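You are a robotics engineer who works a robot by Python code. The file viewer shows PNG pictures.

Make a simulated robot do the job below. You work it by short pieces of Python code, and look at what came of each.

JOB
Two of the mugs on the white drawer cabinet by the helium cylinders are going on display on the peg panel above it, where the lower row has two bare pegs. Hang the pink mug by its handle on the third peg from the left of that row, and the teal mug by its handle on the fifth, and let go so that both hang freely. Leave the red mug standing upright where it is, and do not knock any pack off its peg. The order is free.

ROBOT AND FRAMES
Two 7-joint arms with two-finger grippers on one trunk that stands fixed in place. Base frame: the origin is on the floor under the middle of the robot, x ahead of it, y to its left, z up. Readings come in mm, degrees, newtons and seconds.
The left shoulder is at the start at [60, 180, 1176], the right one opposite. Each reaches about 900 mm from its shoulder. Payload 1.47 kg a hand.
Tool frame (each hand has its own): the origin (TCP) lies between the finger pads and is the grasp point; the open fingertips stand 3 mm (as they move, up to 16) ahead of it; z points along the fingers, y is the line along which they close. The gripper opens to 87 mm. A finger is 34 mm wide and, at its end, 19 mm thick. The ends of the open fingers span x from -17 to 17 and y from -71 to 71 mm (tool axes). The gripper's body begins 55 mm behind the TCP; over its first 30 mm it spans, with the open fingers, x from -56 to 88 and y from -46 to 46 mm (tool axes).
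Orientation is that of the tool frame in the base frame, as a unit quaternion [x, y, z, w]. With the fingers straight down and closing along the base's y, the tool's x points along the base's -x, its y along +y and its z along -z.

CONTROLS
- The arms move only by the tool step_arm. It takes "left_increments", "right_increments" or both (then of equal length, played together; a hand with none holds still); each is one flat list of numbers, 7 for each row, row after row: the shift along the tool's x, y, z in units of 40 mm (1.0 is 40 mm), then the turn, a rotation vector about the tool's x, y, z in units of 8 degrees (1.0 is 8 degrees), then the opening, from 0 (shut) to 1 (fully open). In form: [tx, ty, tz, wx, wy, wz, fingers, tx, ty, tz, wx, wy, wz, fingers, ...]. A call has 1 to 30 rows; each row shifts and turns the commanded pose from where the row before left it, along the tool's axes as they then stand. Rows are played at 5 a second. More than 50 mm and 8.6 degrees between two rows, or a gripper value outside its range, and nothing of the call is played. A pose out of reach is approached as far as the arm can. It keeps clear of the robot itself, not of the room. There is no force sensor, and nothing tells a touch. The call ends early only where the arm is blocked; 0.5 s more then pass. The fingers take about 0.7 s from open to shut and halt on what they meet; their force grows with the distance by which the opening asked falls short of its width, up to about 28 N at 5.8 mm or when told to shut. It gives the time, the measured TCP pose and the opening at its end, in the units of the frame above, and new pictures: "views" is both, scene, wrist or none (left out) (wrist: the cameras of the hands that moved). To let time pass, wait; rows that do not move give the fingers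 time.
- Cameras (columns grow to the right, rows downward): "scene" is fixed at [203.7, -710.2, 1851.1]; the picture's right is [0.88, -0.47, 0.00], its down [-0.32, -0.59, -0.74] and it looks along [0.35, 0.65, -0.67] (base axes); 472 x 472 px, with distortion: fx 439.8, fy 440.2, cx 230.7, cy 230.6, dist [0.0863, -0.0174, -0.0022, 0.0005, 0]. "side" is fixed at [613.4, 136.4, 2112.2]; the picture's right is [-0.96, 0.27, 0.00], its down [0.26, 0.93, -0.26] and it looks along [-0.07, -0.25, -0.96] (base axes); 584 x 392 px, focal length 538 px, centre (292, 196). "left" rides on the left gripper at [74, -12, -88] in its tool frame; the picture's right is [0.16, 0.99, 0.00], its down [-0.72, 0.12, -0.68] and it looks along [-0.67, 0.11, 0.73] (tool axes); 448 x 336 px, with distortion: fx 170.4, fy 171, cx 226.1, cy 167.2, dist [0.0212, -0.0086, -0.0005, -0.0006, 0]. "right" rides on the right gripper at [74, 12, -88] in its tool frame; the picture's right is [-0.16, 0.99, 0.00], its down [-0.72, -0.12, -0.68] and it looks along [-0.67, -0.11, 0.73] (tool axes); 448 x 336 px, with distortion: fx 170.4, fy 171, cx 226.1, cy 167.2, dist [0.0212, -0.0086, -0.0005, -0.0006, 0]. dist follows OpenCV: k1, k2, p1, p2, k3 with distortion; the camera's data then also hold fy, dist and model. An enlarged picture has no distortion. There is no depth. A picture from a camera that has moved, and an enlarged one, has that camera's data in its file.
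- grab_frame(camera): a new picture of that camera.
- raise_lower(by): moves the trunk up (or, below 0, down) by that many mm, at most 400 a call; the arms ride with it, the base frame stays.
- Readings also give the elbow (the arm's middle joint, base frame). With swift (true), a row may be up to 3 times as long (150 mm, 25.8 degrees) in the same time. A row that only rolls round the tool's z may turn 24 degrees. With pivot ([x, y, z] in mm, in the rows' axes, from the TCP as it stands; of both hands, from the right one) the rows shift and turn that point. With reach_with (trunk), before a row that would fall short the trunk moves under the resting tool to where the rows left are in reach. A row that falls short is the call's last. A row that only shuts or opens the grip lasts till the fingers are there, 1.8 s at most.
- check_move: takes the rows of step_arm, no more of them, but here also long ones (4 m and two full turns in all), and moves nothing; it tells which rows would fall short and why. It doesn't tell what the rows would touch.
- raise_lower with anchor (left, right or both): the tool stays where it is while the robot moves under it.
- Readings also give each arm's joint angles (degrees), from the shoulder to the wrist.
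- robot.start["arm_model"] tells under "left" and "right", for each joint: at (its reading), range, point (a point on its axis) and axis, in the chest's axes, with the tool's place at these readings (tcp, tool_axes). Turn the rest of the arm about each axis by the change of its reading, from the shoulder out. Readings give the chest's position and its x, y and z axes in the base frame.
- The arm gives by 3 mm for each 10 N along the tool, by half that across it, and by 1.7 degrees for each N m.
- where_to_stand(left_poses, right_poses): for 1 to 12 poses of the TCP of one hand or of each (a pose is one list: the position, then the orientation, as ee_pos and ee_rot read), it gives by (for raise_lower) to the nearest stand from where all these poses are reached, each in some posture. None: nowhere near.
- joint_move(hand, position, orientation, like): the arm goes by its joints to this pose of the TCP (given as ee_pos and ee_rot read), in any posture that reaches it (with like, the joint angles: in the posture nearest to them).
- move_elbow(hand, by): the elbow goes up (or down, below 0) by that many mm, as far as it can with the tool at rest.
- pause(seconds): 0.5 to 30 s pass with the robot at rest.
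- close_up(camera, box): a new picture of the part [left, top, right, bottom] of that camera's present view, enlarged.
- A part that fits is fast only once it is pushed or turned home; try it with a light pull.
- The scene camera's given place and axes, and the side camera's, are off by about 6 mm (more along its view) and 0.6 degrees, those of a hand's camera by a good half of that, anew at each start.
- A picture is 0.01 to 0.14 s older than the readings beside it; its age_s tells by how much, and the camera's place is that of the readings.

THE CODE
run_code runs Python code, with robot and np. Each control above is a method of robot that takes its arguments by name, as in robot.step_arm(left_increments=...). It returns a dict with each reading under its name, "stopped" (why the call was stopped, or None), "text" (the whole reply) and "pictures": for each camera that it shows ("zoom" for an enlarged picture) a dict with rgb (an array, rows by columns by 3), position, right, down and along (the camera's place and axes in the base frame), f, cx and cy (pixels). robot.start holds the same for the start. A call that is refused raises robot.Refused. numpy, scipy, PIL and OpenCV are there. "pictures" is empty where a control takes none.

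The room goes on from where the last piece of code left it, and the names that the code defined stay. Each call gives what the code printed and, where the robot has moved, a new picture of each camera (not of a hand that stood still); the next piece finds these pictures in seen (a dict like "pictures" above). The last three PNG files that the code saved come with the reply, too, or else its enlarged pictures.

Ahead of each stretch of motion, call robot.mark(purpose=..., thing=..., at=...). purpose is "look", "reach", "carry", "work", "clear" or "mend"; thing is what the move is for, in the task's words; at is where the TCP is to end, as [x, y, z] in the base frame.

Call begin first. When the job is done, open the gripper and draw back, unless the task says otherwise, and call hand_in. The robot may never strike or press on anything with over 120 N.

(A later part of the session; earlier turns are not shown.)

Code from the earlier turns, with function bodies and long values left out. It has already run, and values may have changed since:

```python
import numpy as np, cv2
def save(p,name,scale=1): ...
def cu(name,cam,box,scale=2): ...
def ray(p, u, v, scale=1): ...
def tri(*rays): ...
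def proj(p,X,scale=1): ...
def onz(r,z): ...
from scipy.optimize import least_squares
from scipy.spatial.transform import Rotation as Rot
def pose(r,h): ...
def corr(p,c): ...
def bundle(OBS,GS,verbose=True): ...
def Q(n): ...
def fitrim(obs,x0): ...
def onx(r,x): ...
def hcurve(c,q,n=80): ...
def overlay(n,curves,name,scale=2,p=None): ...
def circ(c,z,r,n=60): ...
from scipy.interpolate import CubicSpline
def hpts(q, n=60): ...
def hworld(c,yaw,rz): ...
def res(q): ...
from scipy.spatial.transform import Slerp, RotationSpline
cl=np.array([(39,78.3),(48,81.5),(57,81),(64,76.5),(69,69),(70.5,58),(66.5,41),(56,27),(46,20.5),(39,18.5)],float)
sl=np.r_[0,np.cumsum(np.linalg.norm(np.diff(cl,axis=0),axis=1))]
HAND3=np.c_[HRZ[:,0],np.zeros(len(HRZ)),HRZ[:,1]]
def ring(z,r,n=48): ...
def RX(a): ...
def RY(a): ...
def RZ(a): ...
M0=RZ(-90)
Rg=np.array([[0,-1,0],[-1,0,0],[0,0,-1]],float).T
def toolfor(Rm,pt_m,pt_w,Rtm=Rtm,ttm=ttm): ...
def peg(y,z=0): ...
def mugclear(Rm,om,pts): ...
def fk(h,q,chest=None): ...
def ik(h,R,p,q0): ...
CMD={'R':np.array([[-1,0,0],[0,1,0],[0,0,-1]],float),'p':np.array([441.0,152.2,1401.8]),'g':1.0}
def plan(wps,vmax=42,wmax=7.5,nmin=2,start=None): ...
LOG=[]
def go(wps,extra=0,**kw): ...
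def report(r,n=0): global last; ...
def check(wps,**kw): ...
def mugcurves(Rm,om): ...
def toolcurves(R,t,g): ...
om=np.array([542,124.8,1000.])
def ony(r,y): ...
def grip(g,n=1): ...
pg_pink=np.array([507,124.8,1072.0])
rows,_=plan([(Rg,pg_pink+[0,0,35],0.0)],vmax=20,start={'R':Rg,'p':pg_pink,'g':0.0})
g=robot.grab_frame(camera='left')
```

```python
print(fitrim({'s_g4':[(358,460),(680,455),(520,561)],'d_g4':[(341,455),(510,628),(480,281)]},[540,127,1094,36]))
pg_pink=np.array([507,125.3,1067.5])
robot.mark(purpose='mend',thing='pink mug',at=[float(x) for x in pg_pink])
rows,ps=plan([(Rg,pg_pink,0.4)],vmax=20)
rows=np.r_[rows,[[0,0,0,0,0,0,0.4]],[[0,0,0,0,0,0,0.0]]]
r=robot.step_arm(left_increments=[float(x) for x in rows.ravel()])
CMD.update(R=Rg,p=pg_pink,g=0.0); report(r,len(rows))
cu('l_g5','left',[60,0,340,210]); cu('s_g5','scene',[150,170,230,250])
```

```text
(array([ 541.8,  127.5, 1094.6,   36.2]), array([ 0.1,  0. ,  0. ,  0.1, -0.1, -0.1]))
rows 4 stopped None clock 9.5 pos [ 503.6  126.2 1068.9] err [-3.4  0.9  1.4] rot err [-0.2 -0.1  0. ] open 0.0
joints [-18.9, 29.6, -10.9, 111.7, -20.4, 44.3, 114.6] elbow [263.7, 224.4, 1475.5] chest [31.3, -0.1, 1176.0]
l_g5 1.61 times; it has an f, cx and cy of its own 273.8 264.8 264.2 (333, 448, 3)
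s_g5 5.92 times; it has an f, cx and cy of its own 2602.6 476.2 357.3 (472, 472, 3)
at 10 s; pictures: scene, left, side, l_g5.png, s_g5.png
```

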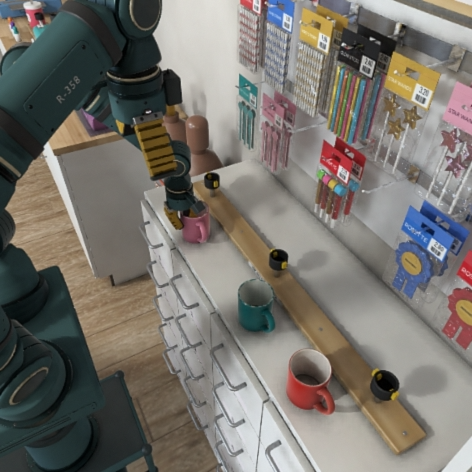

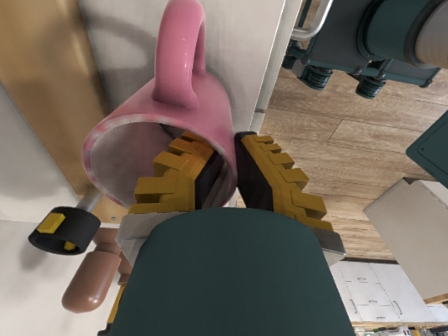

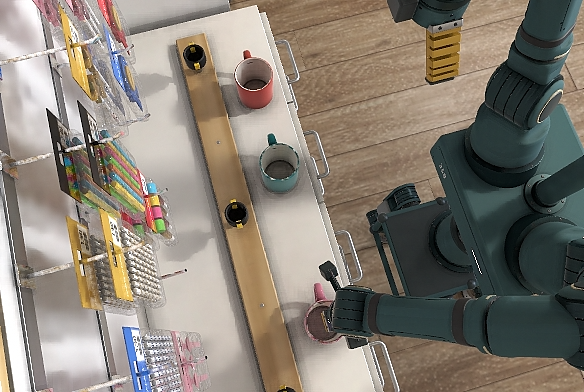

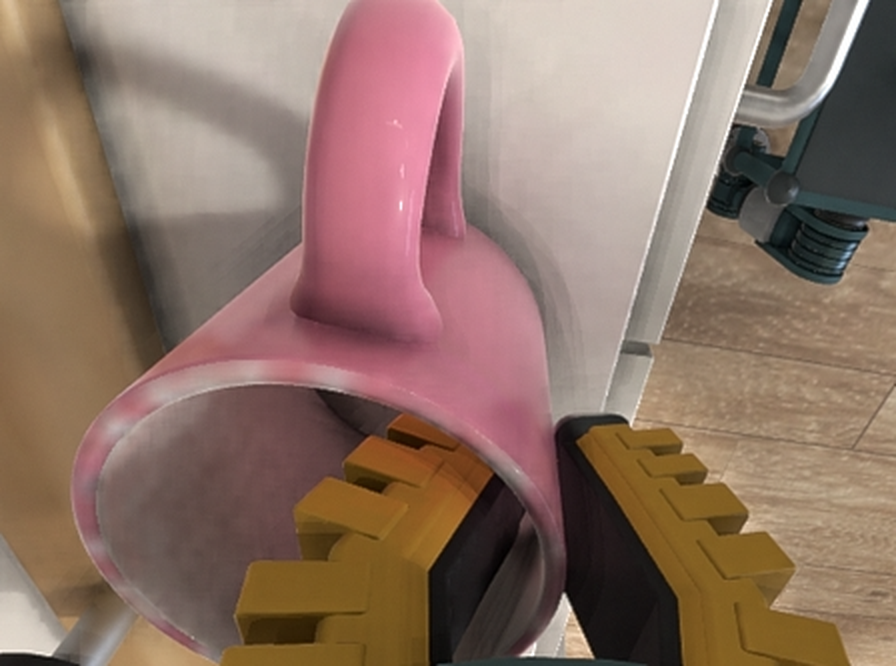

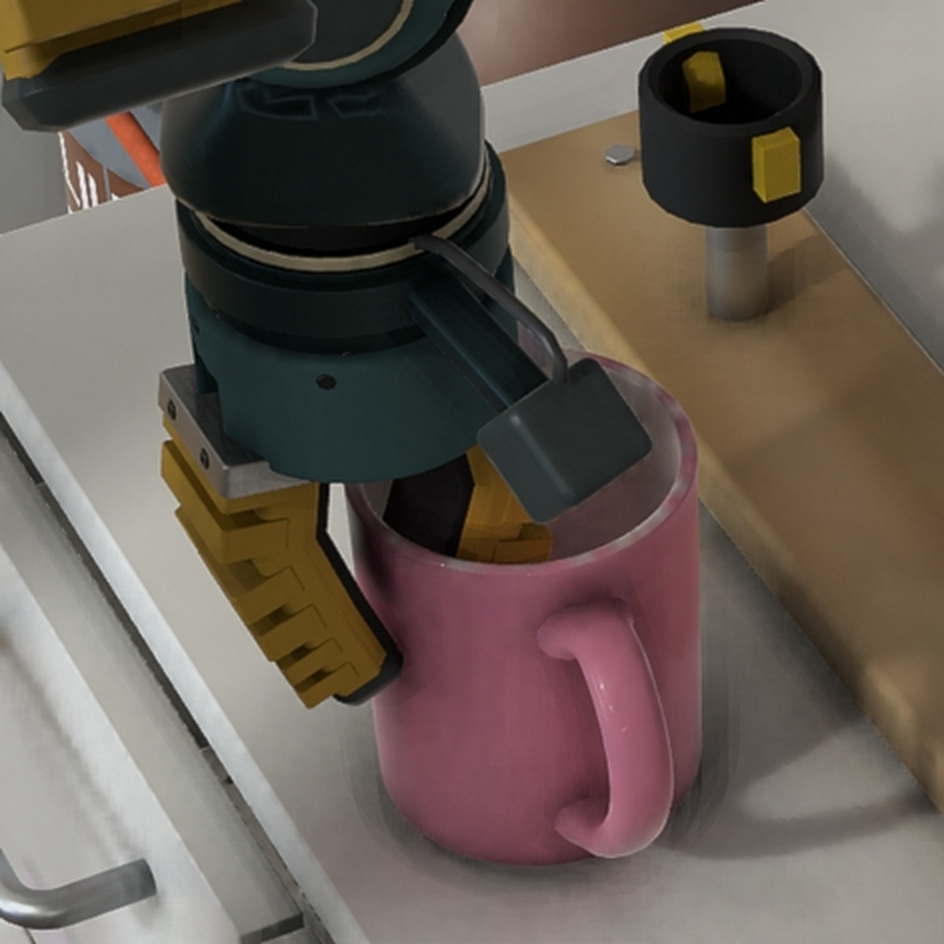

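```python
robot.mark(purpose='carry',thing='pink mug',at=[716,17,1278])
r=go([(Rg,pg_pink+[0,0,25],0.0)],vmax=12)
cu('l_g6','left',[60,0,340,210]); cu('s_g6','scene',[150,170,230,250])
```

```text
rows 4 stopped None clock 10.7 pos [ 504.2  123.1 1093.9] err [-2.8 -2.2  1.4] rot err [-0.2  0.2  0. ] open 0.0
joints [-19.8, 27.4, -10.7, 110.4, -19.8, 48.1, 114.2] elbow [251.5, 224.7, 1482.4] chest [31.5, -0.1, 1175.9]
l_g6 1.61 times; it has an f, cx and cy of its own 273.8 264.8 264.2 (333, 448, 3)
s_g6 5.92 times; it has an f, cx and cy of its own 2602.6 476.2 357.3 (472, 472, 3)
at 11 s; pictures: scene, left, side, l_g6.png, s_g6.png
```

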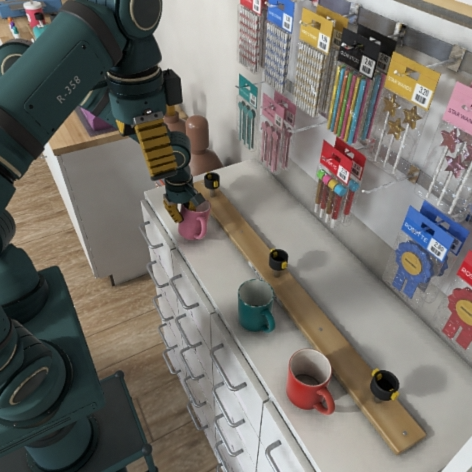

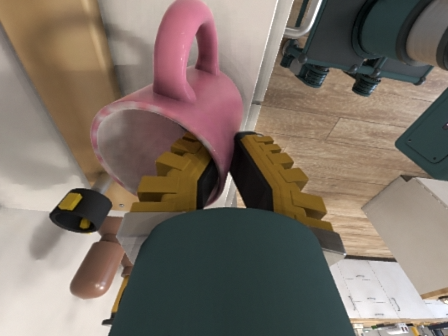

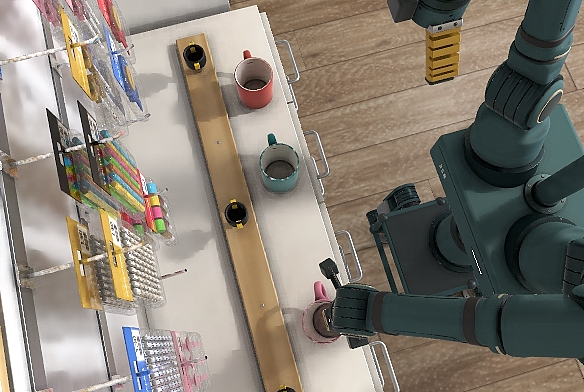

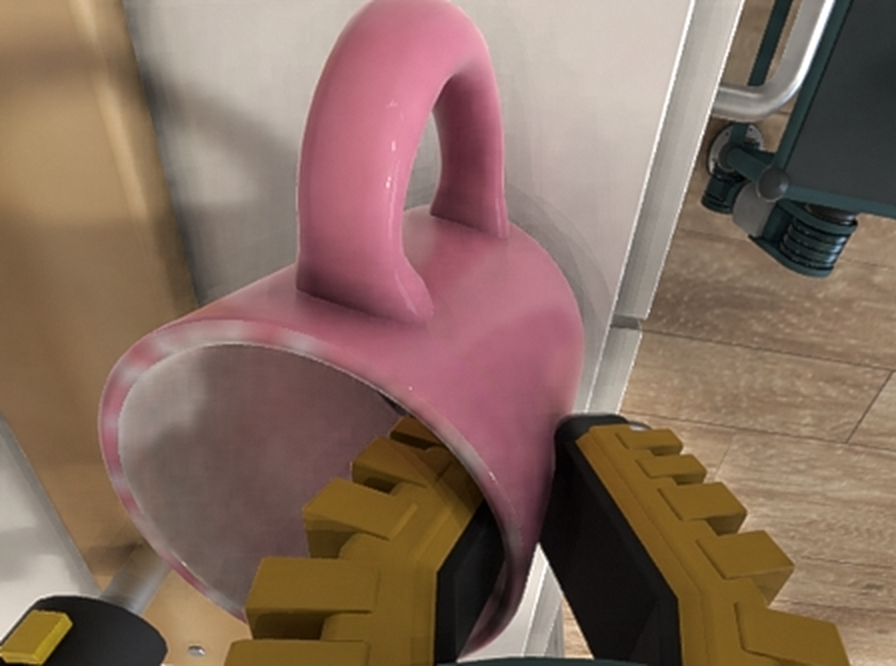

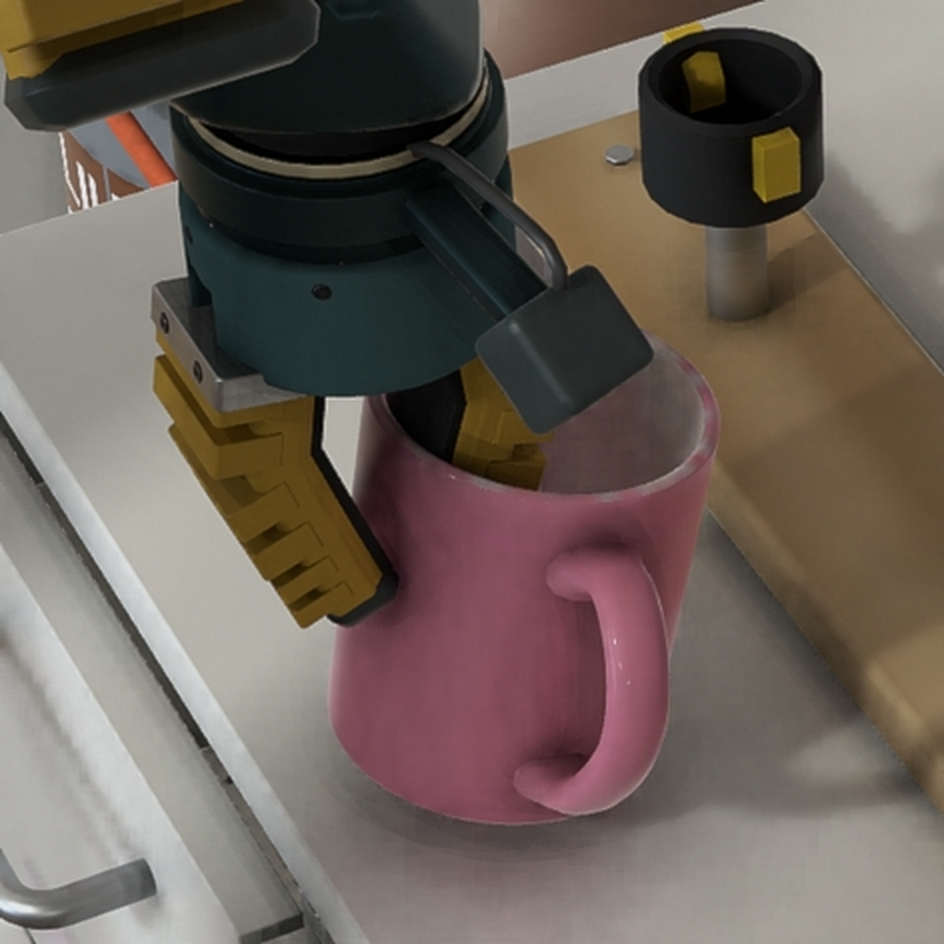

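```python
HD=CubicSpline(sl,cl)(np.linspace(0,sl[-1],240)); HD3=np.c_[HD[:,0],np.zeros(len(HD)),HD[:,1]]
HW,HT=7.0,4.7
def mugres(Rm,om,p,obs):
    r=[]
    for k,pts in obs.items():
        for u,v in pts:
            o,d=ray(p,u,v,2); o=Rm.T@(o-om); d=Rm.T@d
            if k in('ri','ro'):
                cv=ring(94.5,36.2 if k=='ri' else 39.8,720); w=cv-o; e=w-np.outer(w@d,d); i=np.linalg.norm(e,axis=1).argmin()
                tg=np.array([-cv[i,1],cv[i,0],0]); n=np.cross(tg,d); n/=np.linalg.norm(n); r.append(w[i]@n)
            elif k=='b':
                n=np.cross(d,[0,0,1]); n/=np.linalg.norm(n); r.append(abs(o@n)-39.8)
            elif k=='h':
                w=HD3-o; e=w-np.outer(w@d,d); ds=np.linalg.norm(e,axis=1); i=ds.argmin(); n=e[i]/ds[i]
                r.append((ds[i]-np.sqrt((HW*n[1])**2+HT**2*(1-n[1]**2)))*0.7)
    return r
def fitmug(obs,R0,o0,free=()):
    def un(x): return Rot.from_rotvec(np.radians(x[3:6])).as_matrix()@R0, o0+x[:3]
    def cam(n,x):
        p=Q(n)
        if n in free: i=free.index(n); p=dict(p); p['position']=p['position']+x[6+3*i:9+3*i]
        return p
    def res(x):
        Rm,om=un(x); r=[]
        for n,o in obs.items(): r+=mugres(Rm,om,cam(n,x),o)
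        return np.r_[np.array(r)/0.4,x[6:]/3]
    s=least_squares(res,np.zeros(6+3*len(free)),loss='soft_l1',diff_step=None,x_scale=1.0)
    Rm,om=un(s.x); print('res',s.fun*0.4,'cam shift',s.x[6:])
    return Rm,om,{n:cam(n,s.x) for n in obs}
obs={'s_g6':{'ro':[(719,425),(690,362)],'ri':[(702,425),(590,494),(500,483),(420,446),(388,400)],'b':[(356,470),(330,700),(712,490),(685,600)],'h':[(668,680),(660,600),(640,790),(580,815),(606,680),(603,630),(596,745)]},
 'l_g6':{'ro':[(100,425),(220,320),(150,340)],'ri':[(119,430),(240,344),(330,365),(400,408),(470,480),(503,560)],'b':[(230,292)],'h':[(298,200),(310,110),(350,20),(480,35),(503,150),(405,200),(420,130),(460,72),(440,170)]}}
Rm,om,cams=fitmug(obs,RY(14)@RZ(-8)@M0,np.array([527,128,1018.]),free=('l_g6',))
print(om,Rot.from_matrix(Rm@M0.T).as_rotvec(degrees=True))
Rtm=CMD['R'].T@Rm; ttm=CMD['R'].T@(om-(CMD['p']+[-2.5,0,1.3])); print(ttm)
for n in obs: overlay(n,mugcurves(Rm,om),'o_'+n+'.png',p=cams[n])
```

```text
res [-0.6  0.2 -0.8 -0.1 -0.2  0.2 -0.2  0.1 -1.   0.4 -1.1 -0.1  0.2  0.8
  0.7  0.1 -0.1 -0.  -0.   0.1 -0.5  0.2  0.3  0.4 -0.  -0.2  0.  -0.
  0.2  0.1  0.2  0.4  0.3 -0.  -0.3 -3.5 -0.2  0.4  0.1  0.1] cam shift [2.7 0.6 1. ]
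[ 530.2  127.1 1014.5] [-1.2 11.7 -5.3]
[ -1.8 -25.7  79.3]
at 11 s; pictures: o_s_g6.png, o_l_g6.png
```

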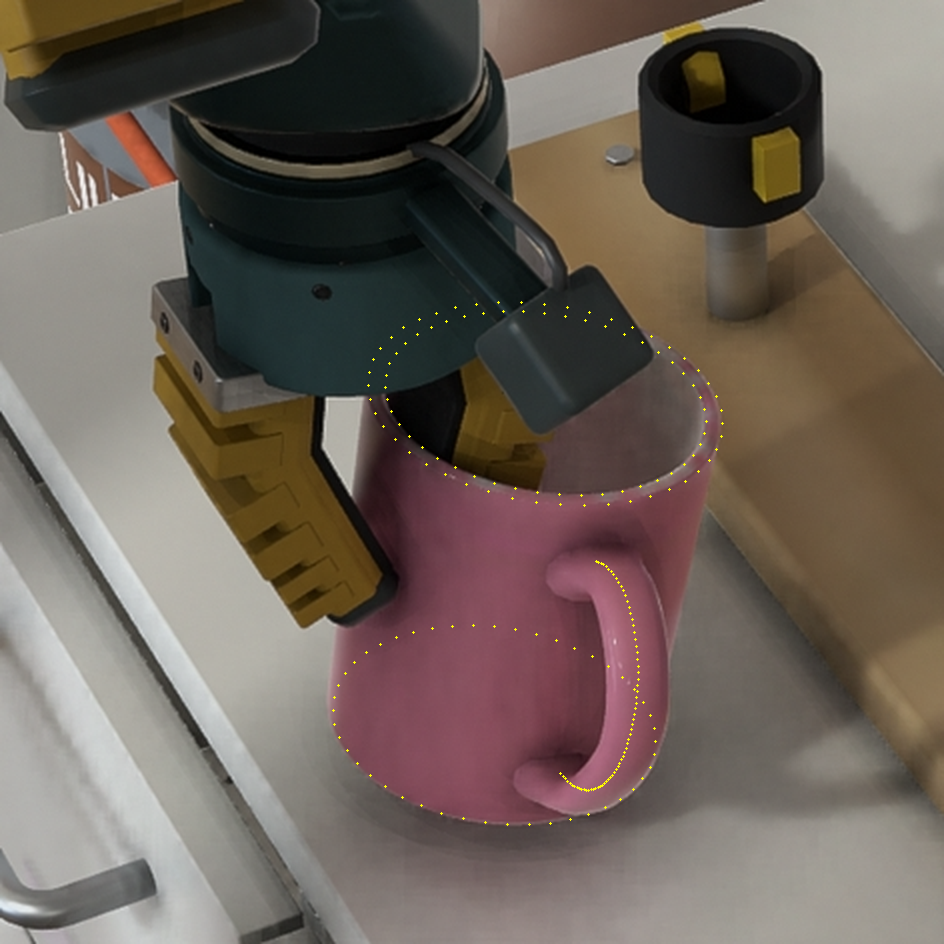

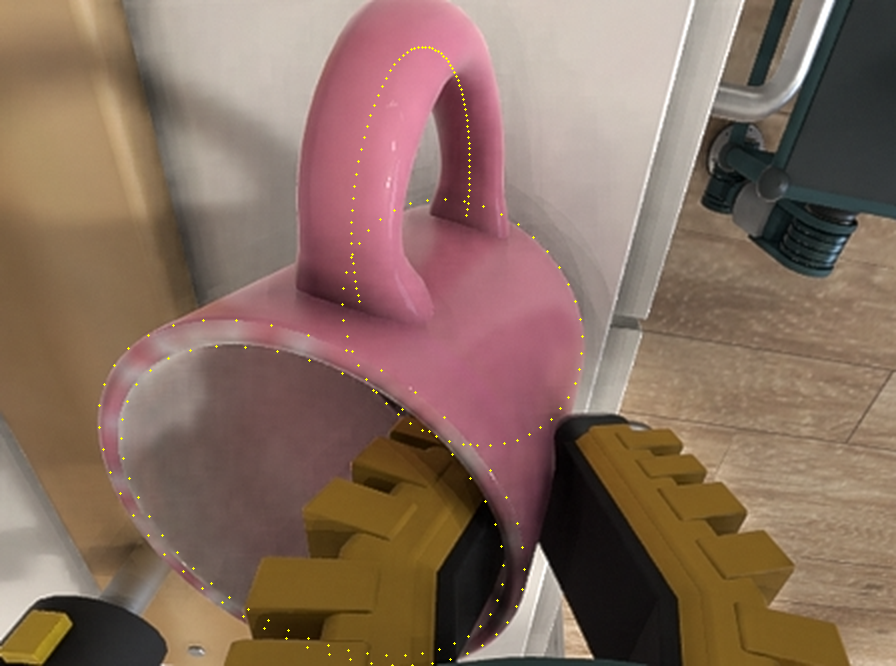

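```python
PEGY={i:4.4+125.1*(3-i) for i in range(1,8)}
def boxd(P_,lo,hi): return np.linalg.norm(np.maximum(np.maximum(np.array(lo)-P_,P_-np.array(hi)),0),axis=1)
def cylpts(r,z0,z1,n=6): return np.concatenate([ring(z,r,20) for z in np.linspace(z0,z1,n)])
def boxpts(lo,hi,n=4): return np.stack(np.meshgrid(*[np.linspace(a,b,n) for a,b in zip(lo,hi)]),-1).reshape(-1,3)
sph=np.random.default_rng(0).normal(size=(150,3)); sph/=np.linalg.norm(sph,axis=1)[:,None]
GP=np.concatenate([cylpts(44,-130,-55),cylpts(48,-193,-130),sph*62+[0,0,-193],sph*24+[76,-12,-92],boxpts([-62,-18,-118],[-38,18,-72]),boxpts([-17,18,-70],[17,48,14],5),boxpts([-17,-48,-70],[17,-18,14],5)])
MP=np.concatenate([cylpts(40,0,95,7)]+[HAND3[::3]+d for d in ([5,0,0],[0,7,0],[0,-7,0],[0,0,5],[0,0,-5])])
EXTRA={}
def obst(P_,skip=None):
    D={}
    for i,y in PEGY.items():
        if i!=skip: D['peg%d'%i]=np.linalg.norm(P_[:,None]-peg(y)[None,::2],axis=2).min()-3
        if i not in(3,5): D['pack%d'%i]=boxd(P_,[759,y-48,1140],[835,y+48,1346]).min()
    D['upper']=boxd(P_,[759,-600,1370],[860,320,1620]).min()
    for j,y in enumerate((251,-120,-491)): D['holder%d'%j]=boxd(P_,[625,y-30,1000],[677,y+30,1100]).min()
    D['top']=boxd(P_,[440,-650,0],[870,380,1000]).min(); D['plank']=boxd(P_,[610,-580,0],[690,340,1020]).min()
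    D['red']=boxd(P_,[500,-520,0],[585,-385,1110]).min()
    for k,(lo,hi) in EXTRA.items(): D[k]=boxd(P_,lo,hi).min()
    k=min(D,key=D.get); return k,round(float(D[k]))
EXTRA['teal']=([500,-272,1000],[583,-155,1095])
BIAS=np.array([-2.0,0,1.0])   # reached minus commanded
def tf(Rm,pm,pw):
    R,p=toolfor(Rm,np.array(pm,float),np.array(pw,float),Rtm,ttm); return R,p-BIAS
def audit(ps,k,held=True):
    for R,p,g in ps:
        p=p+BIAS; s='%s hand %s'%(p,obst(GP@R.T+p))
        if held:
            Rm=R@Rtm; om=R@ttm+p; s+=' mug %s peg %.1f'%(obst(MP@Rm.T+om,k),mugclear(Rm,om,peg(PEGY[k])))
        print(s)
Mh=RZ(22)@RX(-68)@M0
Rpre,ppre=tf(Mh,[53,0,60],[706,PEGY[3],1337.5])
def mid(Ra,Rb,f): return Slerp([0,1],Rot.from_matrix([Ra,Rb]))(f).as_matrix()
w=[(mid(CMD['R'],Rpre,0.2),np.array([515,115,1165.]),0.0),(mid(CMD['R'],Rpre,0.85),ppre+[-55,18,-10],0.0),(Rpre,ppre,0.0)]
ps=check(w,vmax=30,wmax=6); audit(ps,3)
print('hung'); audit([tf(Mh,[62,0,66.5],[765,PEGY[3],1330.5])+(0,)],3)
```

```text
15 every row is in reach
[ 505.4  124.7 1100.7] hand ('top', 86) mug ('top', 14) peg 289.3
[ 506.9  122.4 1122.2] hand ('plank', 104) mug ('top', 36) peg 269.8
[ 510.3  118.2 1151.1] hand ('holder0', 114) mug ('plank', 56) peg 243.9
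[ 514.7  112.9 1173.5] hand ('holder0', 124) mug ('plank', 75) peg 223.4
[ 520.5  105.8 1193.4] hand ('holder0', 136) mug ('plank', 92) peg 204.6
[ 527.9   96.9 1212.1] hand ('holder0', 150) mug ('plank', 109) peg 184.0
[ 536.8   86.8 1229.5] hand ('peg2', 164) mug ('plank', 125) peg 162.7
[ 547.2   76.  1245.4] hand ('peg2', 154) mug ('pack2', 131) peg 142.1
[ 559.2   64.7 1259.5] hand ('peg2', 144) mug ('peg2', 118) peg 122.2
[ 572.6   53.5 1271.8] hand ('peg3', 130) mug ('peg2', 106) peg 102.9
[ 587.6   42.8 1281.9] hand ('peg3', 110) mug ('peg2', 94) peg 84.0
[ 604.1   33.  1289.6] hand ('peg3', 91) mug ('pack2', 82) peg 65.3
[ 629.2   23.9 1295.4] hand ('peg3', 66) mug ('pack2', 61) peg 40.4
[ 650.3   17.9 1298.2] hand ('peg3', 48) mug ('pack2', 44) peg 22.5
[ 657.3   15.9 1299. ] hand ('peg3', 42) mug ('pack2', 38) peg 17.8
hung
[ 717.3   13.4 1281.2] hand ('pack2', 25) mug ('pack2', 11) peg -0.4
at 11 s; pictures: scene, side
```

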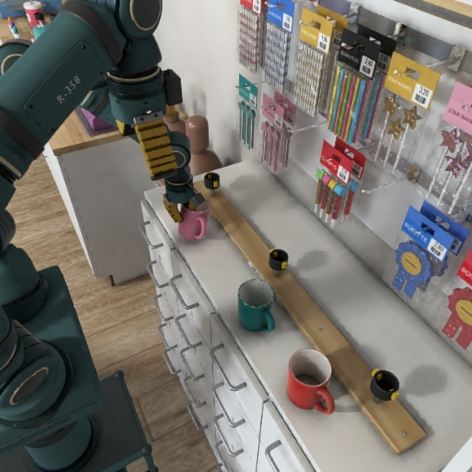

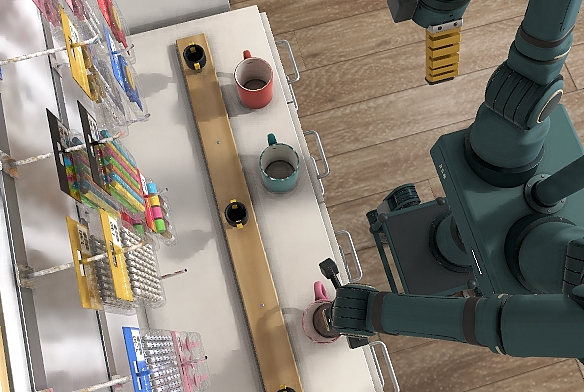

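```python
robot.mark(purpose='carry',thing='pink mug',at=[float(x) for x in ppre])
r=go(w,vmax=30,wmax=6)
cu('l_c1','left',[60,0,340,210]); cu('s_c1','scene',[225,105,325,205]); cu('d_c1','side',[140,220,290,320])
```

```text
rows 15 stopped None clock 14.1 pos [ 658.3   17.7 1298.8] err [-1.   1.8  0.8] rot err [-0.   0.1 -0.1] open 0.0
joints [1.6, 26.5, 15.3, 93.0, 52.0, 28.5, 88.0] elbow [254.3, 281.7, 1467.2] chest [31.7, -0.0, 1175.6]
l_c1 1.61 times; it has an f, cx and cy of its own 273.8 264.8 264.2 (333, 448, 3)
s_c1 4.74 times; it has an f, cx and cy of its own 2084.2 27.0 590.9 (472, 472, 3)
d_c1 3.89 times; it has an f, cx and cy of its own 2092.7 591.8 -92.1 (392, 584, 3)
at 14 s; pictures: scene, left, side, l_c1.png, s_c1.png, d_c1.png
```

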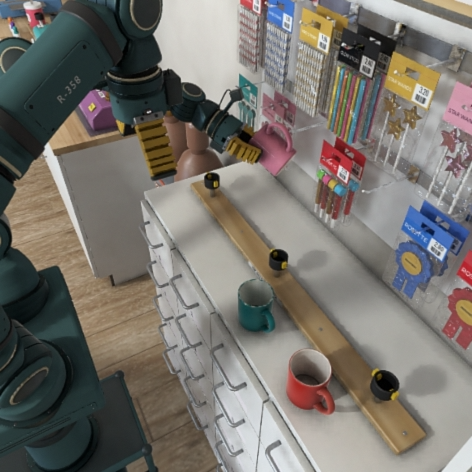

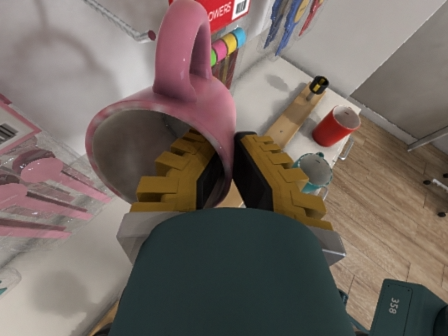

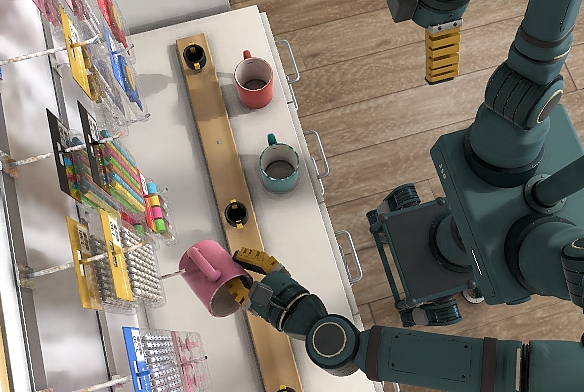

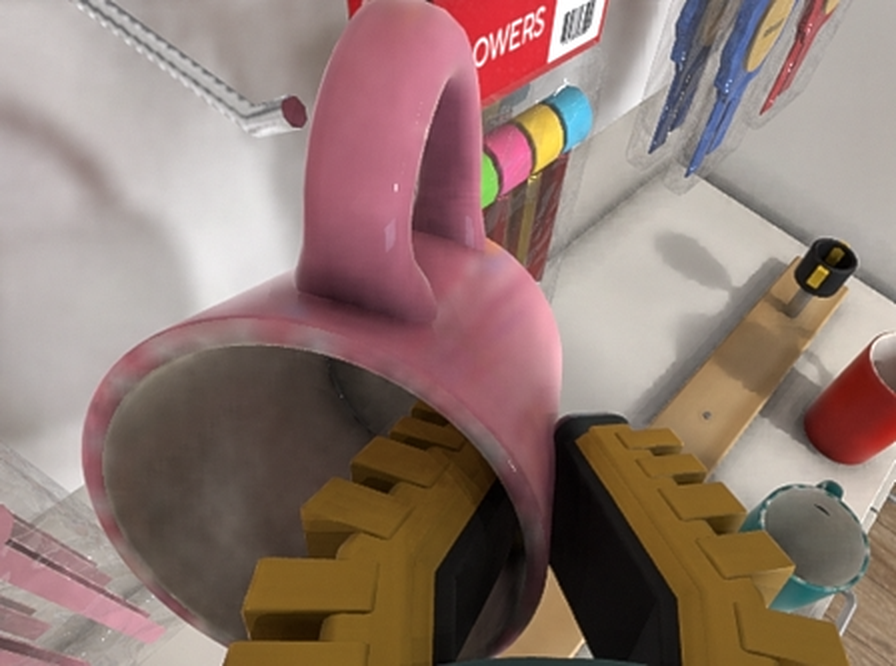

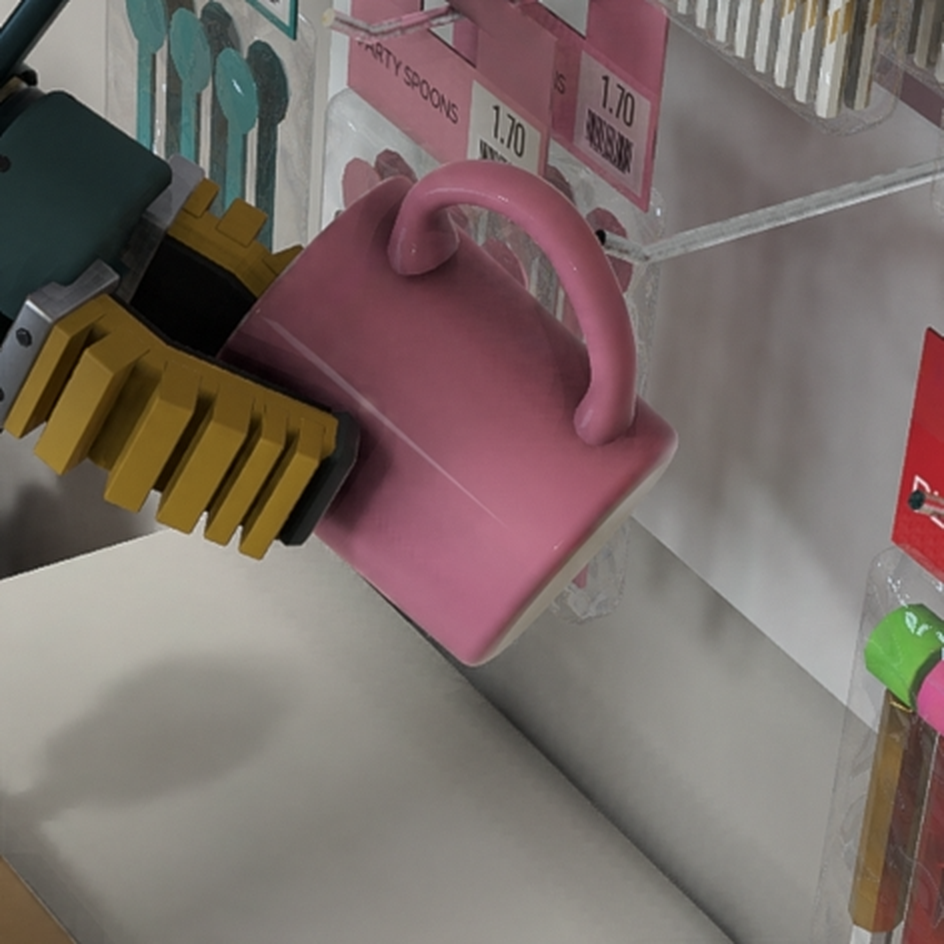

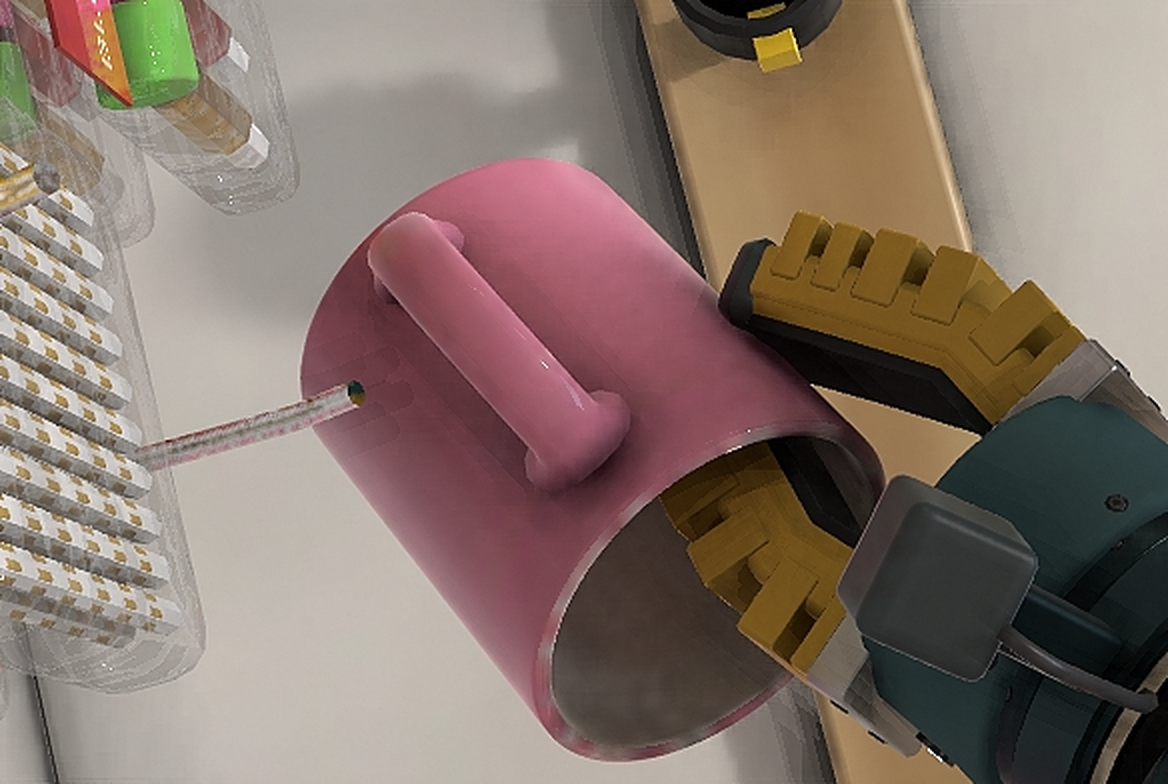

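```python
obs={'s_c1':{'b':[(330,546),(440,638),(500,266),(565,328)],'h':[(480,160),(560,191),(615,275),(635,360),(420,180),(470,205),(530,235),(575,305),(591,370)]},
 'd_c1':{'ro':[(532,680),(620,760),(700,741)],'ri':[(552,670),(620,747),(600,552),(680,475),(760,442)],'b':[(620,205),(690,272),(330,450),(420,570),(500,678)],'h':[(430,332),(490,410),(480,277),(545,352)]},
 'l_c1':{'ro':[(83,460),(130,355),(125,580)],'ri':[(104,470),(240,344),(330,358),(420,402),(490,470),(520,540),(150,381)],'b':[(230,298)],'h':[(304,180),(315,90),(350,20),(462,25),(482,150),(412,200),(425,130),(455,72)]}}
R0=CMD['R']@Rtm; o0=CMD['R']@ttm+CMD['p']+BIAS
Rm,om,cams=fitmug(obs,R0,o0,free=('l_c1',))
print('hole',om+Rm@[53,0,60],'rot vs plan',Rot.from_matrix(Rm@R0.T).as_rotvec(degrees=True),'axis',Rm[:,2]*100,'normal',Rm[:,1]*100)
print('tip by three cams',tri(ray(cams['l_c1'],293,111,2),ray(Q('d_c1'),356,393,2),ray(Q('s_p3'),283,472,2)))
for n in obs: overlay(n,mugcurves(Rm,om)+[peg(PEGY[3])],'o_'+n+'.png',p=cams[n])
```

```text
res [-0.9 -2.1 -0.9 -1.6 -0.2  0.8 -0.1 -0.1  0.1  0.2 -0.5 -0.  -0.1  0.1
 -0.3  0.1 -0.5  0.1 -0.   0.4 -0.2 -1.8 -1.1 -2.9 -1.3  0.2 -0.8  0.2
  0.2 -0.1 -0.4 -0.2  1.7 -0.   0.6  0.3  0.1 -0.2 -0.6 -0.5 -0.2  0.1
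  0.3 -0.   0.6  0.2 -0.2 -1.7 -2.4  0.2 -0.3  0.2] cam shift [ 1.4 -1.9  1.4]
hole [ 706.2    6.  1340.5] rot vs plan [5.1 1.1 5.5] axis [-41.8  78.6  45.5] normal [88.7 46.1  1.9]
tip by three cams (array([ 733.7,    4.5, 1338.5]), array([0.3, 0.4, 0.3]))
at 14 s; pictures: o_s_c1.png, o_d_c1.png, o_l_c1.png
```

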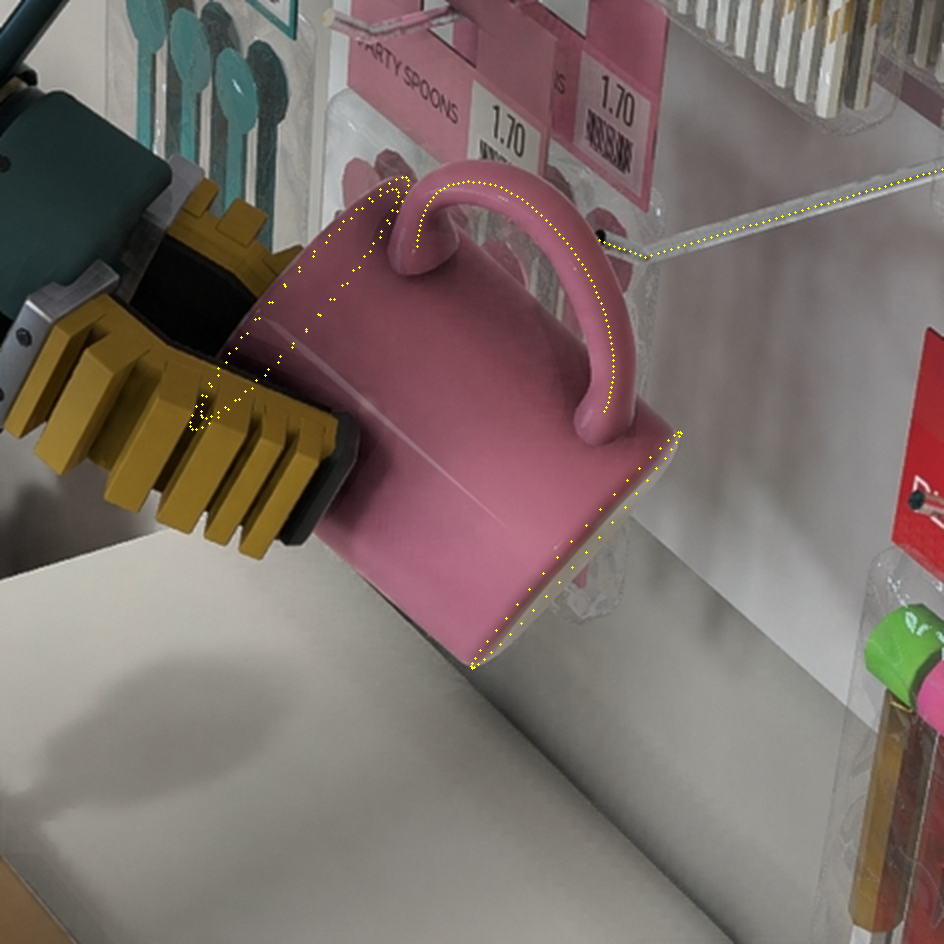

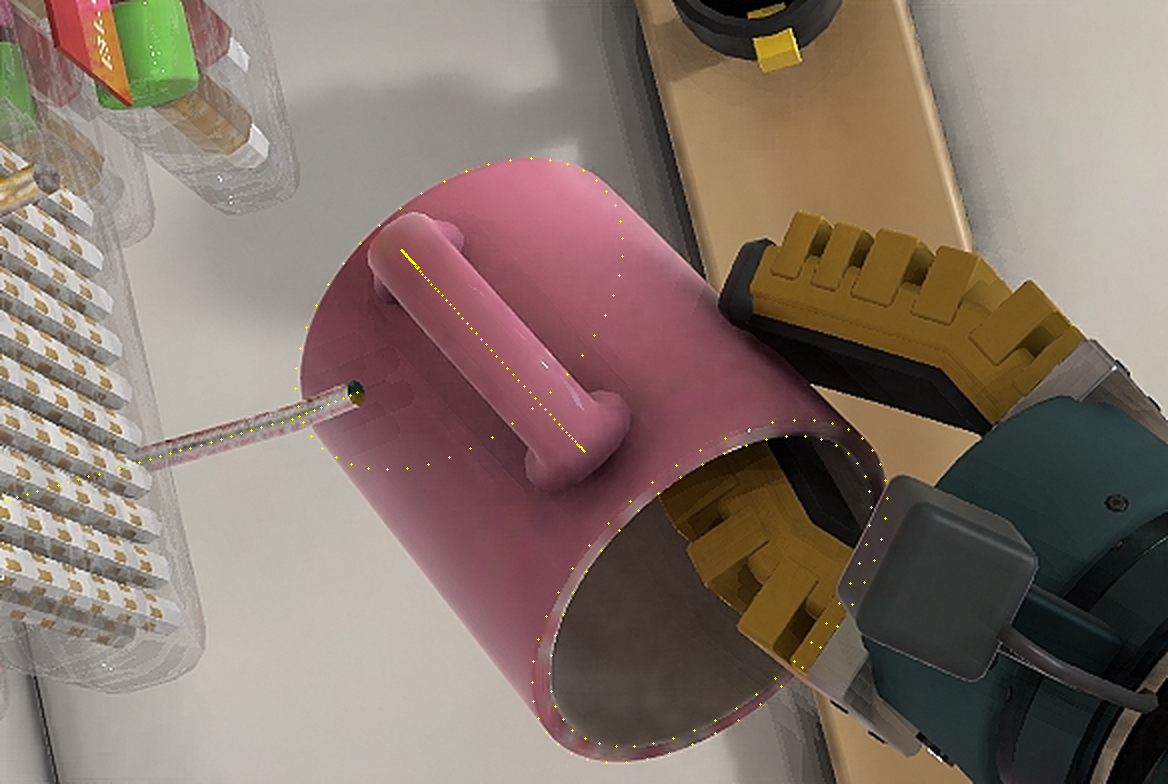

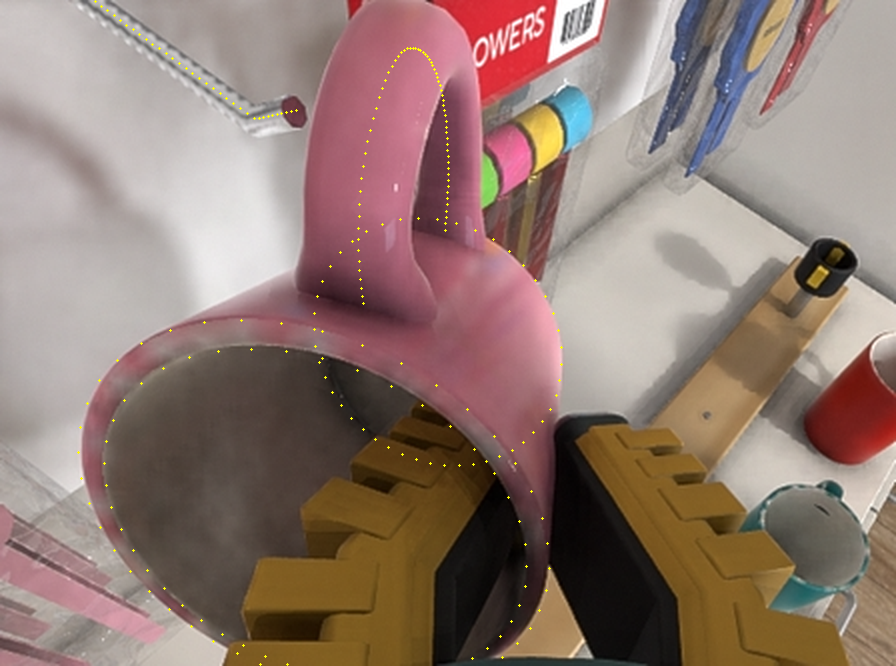

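```python
Rtm=CMD['R'].T@Rm; ttm=CMD['R'].T@(om-(CMD['p']+BIAS))
Mh=RZ(23)@RX(-68)@M0
y=PEGY[3]
w=[tf(Mh,[53,0,60],[722,y-1,1338.5])+(0.,),tf(Mh,[53,0,60],[738,y+2,1337.2])+(0.,),tf(Mh,[53,0,60],[752,y+2,1331.5])+(0.,),tf(Mh,[60,0,65.5],[768,y,1330.5])+(0.,)]
rows,ps=plan(w,vmax=11,wmax=3); audit(ps,3)
```

```text
[ 658.7   15.3 1298.5] hand ('peg3', 41) mug ('pack2', 40) peg 15.6
[ 663.5   14.  1297.1] hand ('peg3', 39) mug ('pack2', 36) peg 14.6
[ 671.7   13.4 1295.5] hand ('peg3', 35) mug ('pack2', 28) peg 11.4
[ 681.8   14.7 1294.6] hand ('peg3', 32) mug ('pack2', 19) peg 8.4
[ 693.    16.4 1293.3] hand ('peg3', 30) mug ('pack2', 11) peg 6.3
[ 703.4   16.4 1288.7] hand ('peg3', 31) mug ('pack2', 7) peg 8.8
[ 713.2   15.1 1283.7] hand ('pack2', 25) mug ('pack2', 7) peg 5.8
[ 719.6   12.9 1279.9] hand ('pack2', 19) mug ('pack2', 10) peg 3.0
[ 721.7   12.1 1278.6] hand ('pack2', 18) mug ('pack2', 10) peg 1.8
at 14 s; pictures: none, as the robot has not moved
```

```python
w=[tf(Mh,[53,0,60],[722,y-1.5,1338.2])+(0.,),tf(Mh,[53,0,60],[738,y+0.5,1336.6])+(0.,),tf(Mh,[53,0,60],[752,y+0.5,1331.2])+(0.,),tf(Mh,[60,0,65.5],[767,y,1330.5])+(0.,)]
robot.mark(purpose='carry',thing='pink mug',at=[float(x) for x in w[-1][1]])
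r=go(w,vmax=11,wmax=3)
cu('l_c2','left',[60,0,340,210]); cu('s_c2','scene',[245,95,345,195]); cu('d_c2','side',[110,225,260,325])
Rm=CMD['R']@Rtm; om=CMD['R']@ttm+CMD['p']+BIAS
for n in ('l_c2','s_c2','d_c2'): overlay(n,mugcurves(Rm,om),'o_'+n+'.png')
```

```text
rows 9 stopped None clock 16.4 pos [ 719.4   10.9 1279.6] err [-3.3 -1.2  2. ] rot err [0.2 0.1 0.2] open 0.0
joints [3.5, 39.0, 16.1, 77.6, 52.5, 36.5, 85.3] elbow [315.6, 274.3, 1418.8] chest [31.8, -0.1, 1175.6]
l_c2 1.61 times; it has an f, cx and cy of its own 273.8 264.8 264.2 (333, 448, 3)
s_c2 4.75 times; it has an f, cx and cy of its own 2089.2 -67.2 638.1 (472, 472, 3)
d_c2 3.89 times; it has an f, cx and cy of its own 2092.7 708.6 -111.6 (392, 584, 3)
at 16 s; pictures: scene, left, side, o_l_c2.png, o_s_c2.png, o_d_c2.png
```

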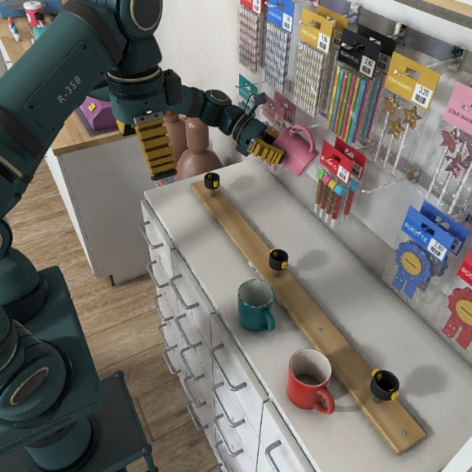

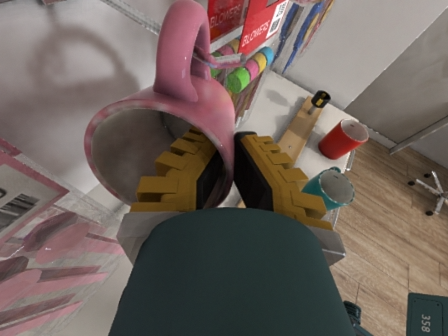

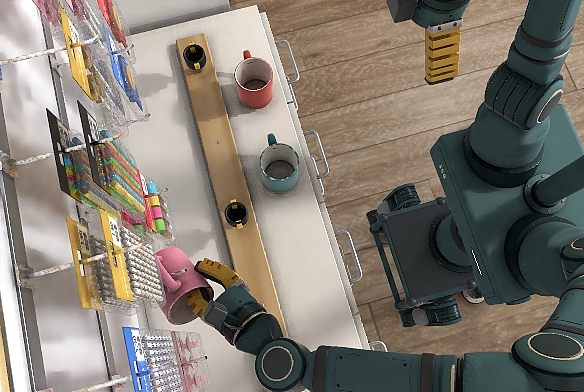

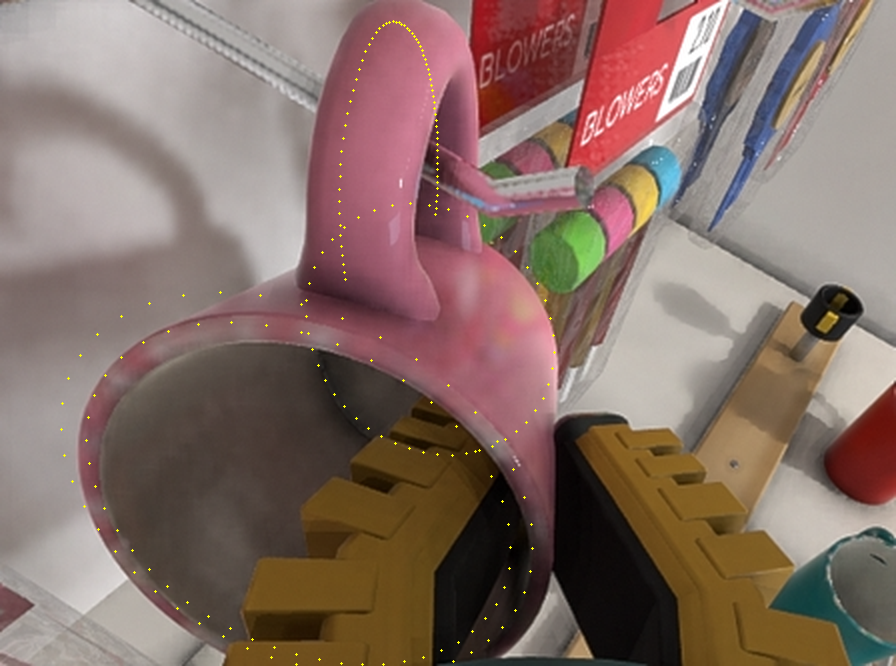

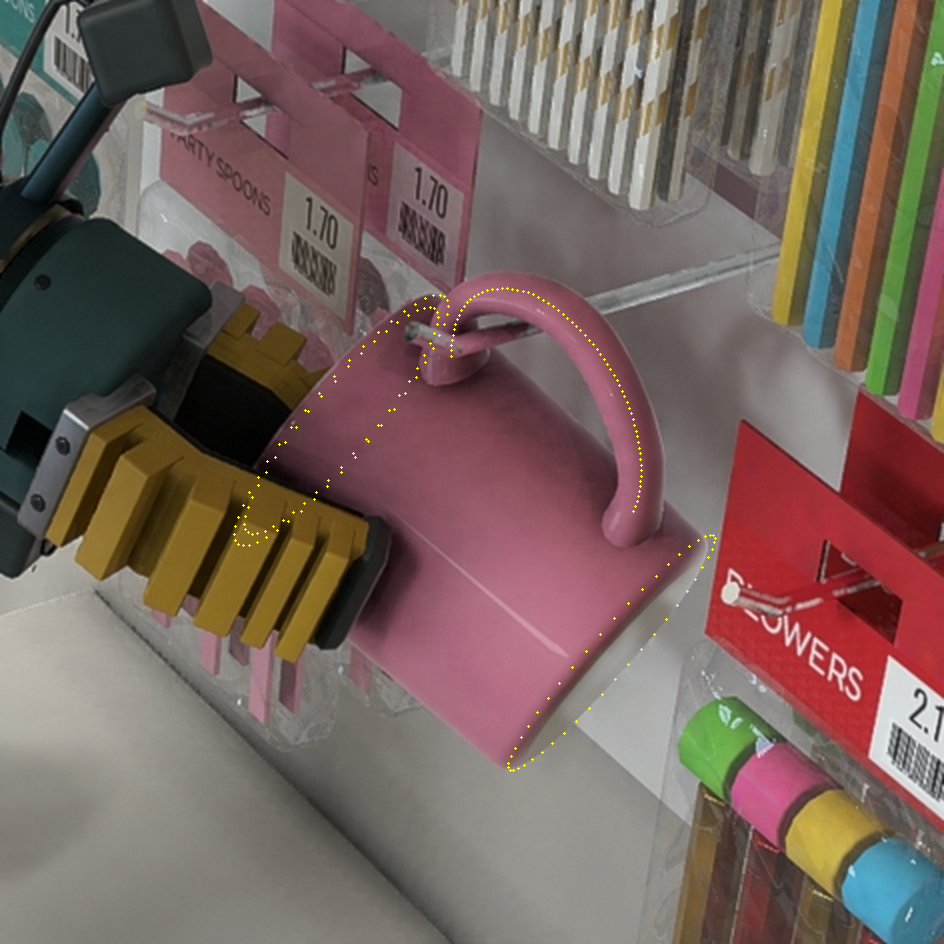

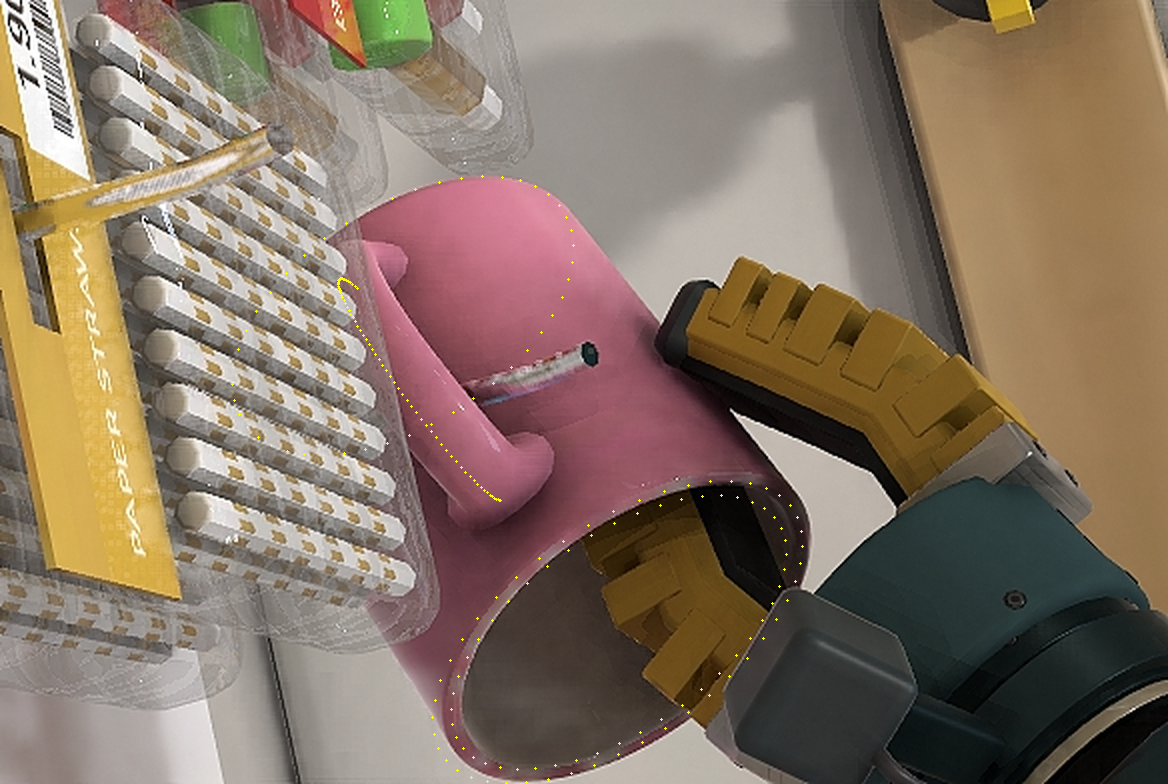

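```python
pl=CMD['p']+[0,-0.5,-3.0]
robot.mark(purpose='carry',thing='pink mug',at=[float(x) for x in pl])
r=go([(CMD['R'],pl,0.0)],vmax=5)
robot.mark(purpose='clear',thing='pink mug',at=[float(x) for x in pl-CMD['R'][:,2]*75])
r=grip(0.4)
cu('l_c3','left',[60,0,340,210]); cu('s_c3','scene',[245,95,345,195]); cu('d_c3','side',[110,225,260,325])
```

```text
rows 2 stopped None clock 17.0 pos [ 721.1   12.4 1275.7] err [-1.6  0.8  1.1] rot err [0.1 0.1 0.1] open 0.0
joints [3.6, 39.2, 16.2, 77.6, 52.6, 36.3, 85.0] elbow [318.8, 272.9, 1415.7] chest [31.8, -0.1, 1175.6]
rows 1 stopped None clock 17.9 pos [ 720.1   11.3 1275.6] err [-2.6 -0.3  1. ] rot err [ 0.1 -0.   0.2] open 36.3
joints [3.7, 39.3, 16.3, 77.7, 52.8, 36.2, 84.7] elbow [320.0, 274.6, 1414.8] chest [31.5, -0.1, 1175.6]
l_c3 1.61 times; it has an f, cx and cy of its own 273.8 264.8 264.2 (333, 448, 3)
s_c3 4.75 times; it has an f, cx and cy of its own 2089.2 -67.2 638.1 (472, 472, 3)
d_c3 3.89 times; it has an f, cx and cy of its own 2092.7 708.6 -111.6 (392, 584, 3)
at 18 s; pictures: scene, left, side, l_c3.png, s_c3.png, d_c3.png
```

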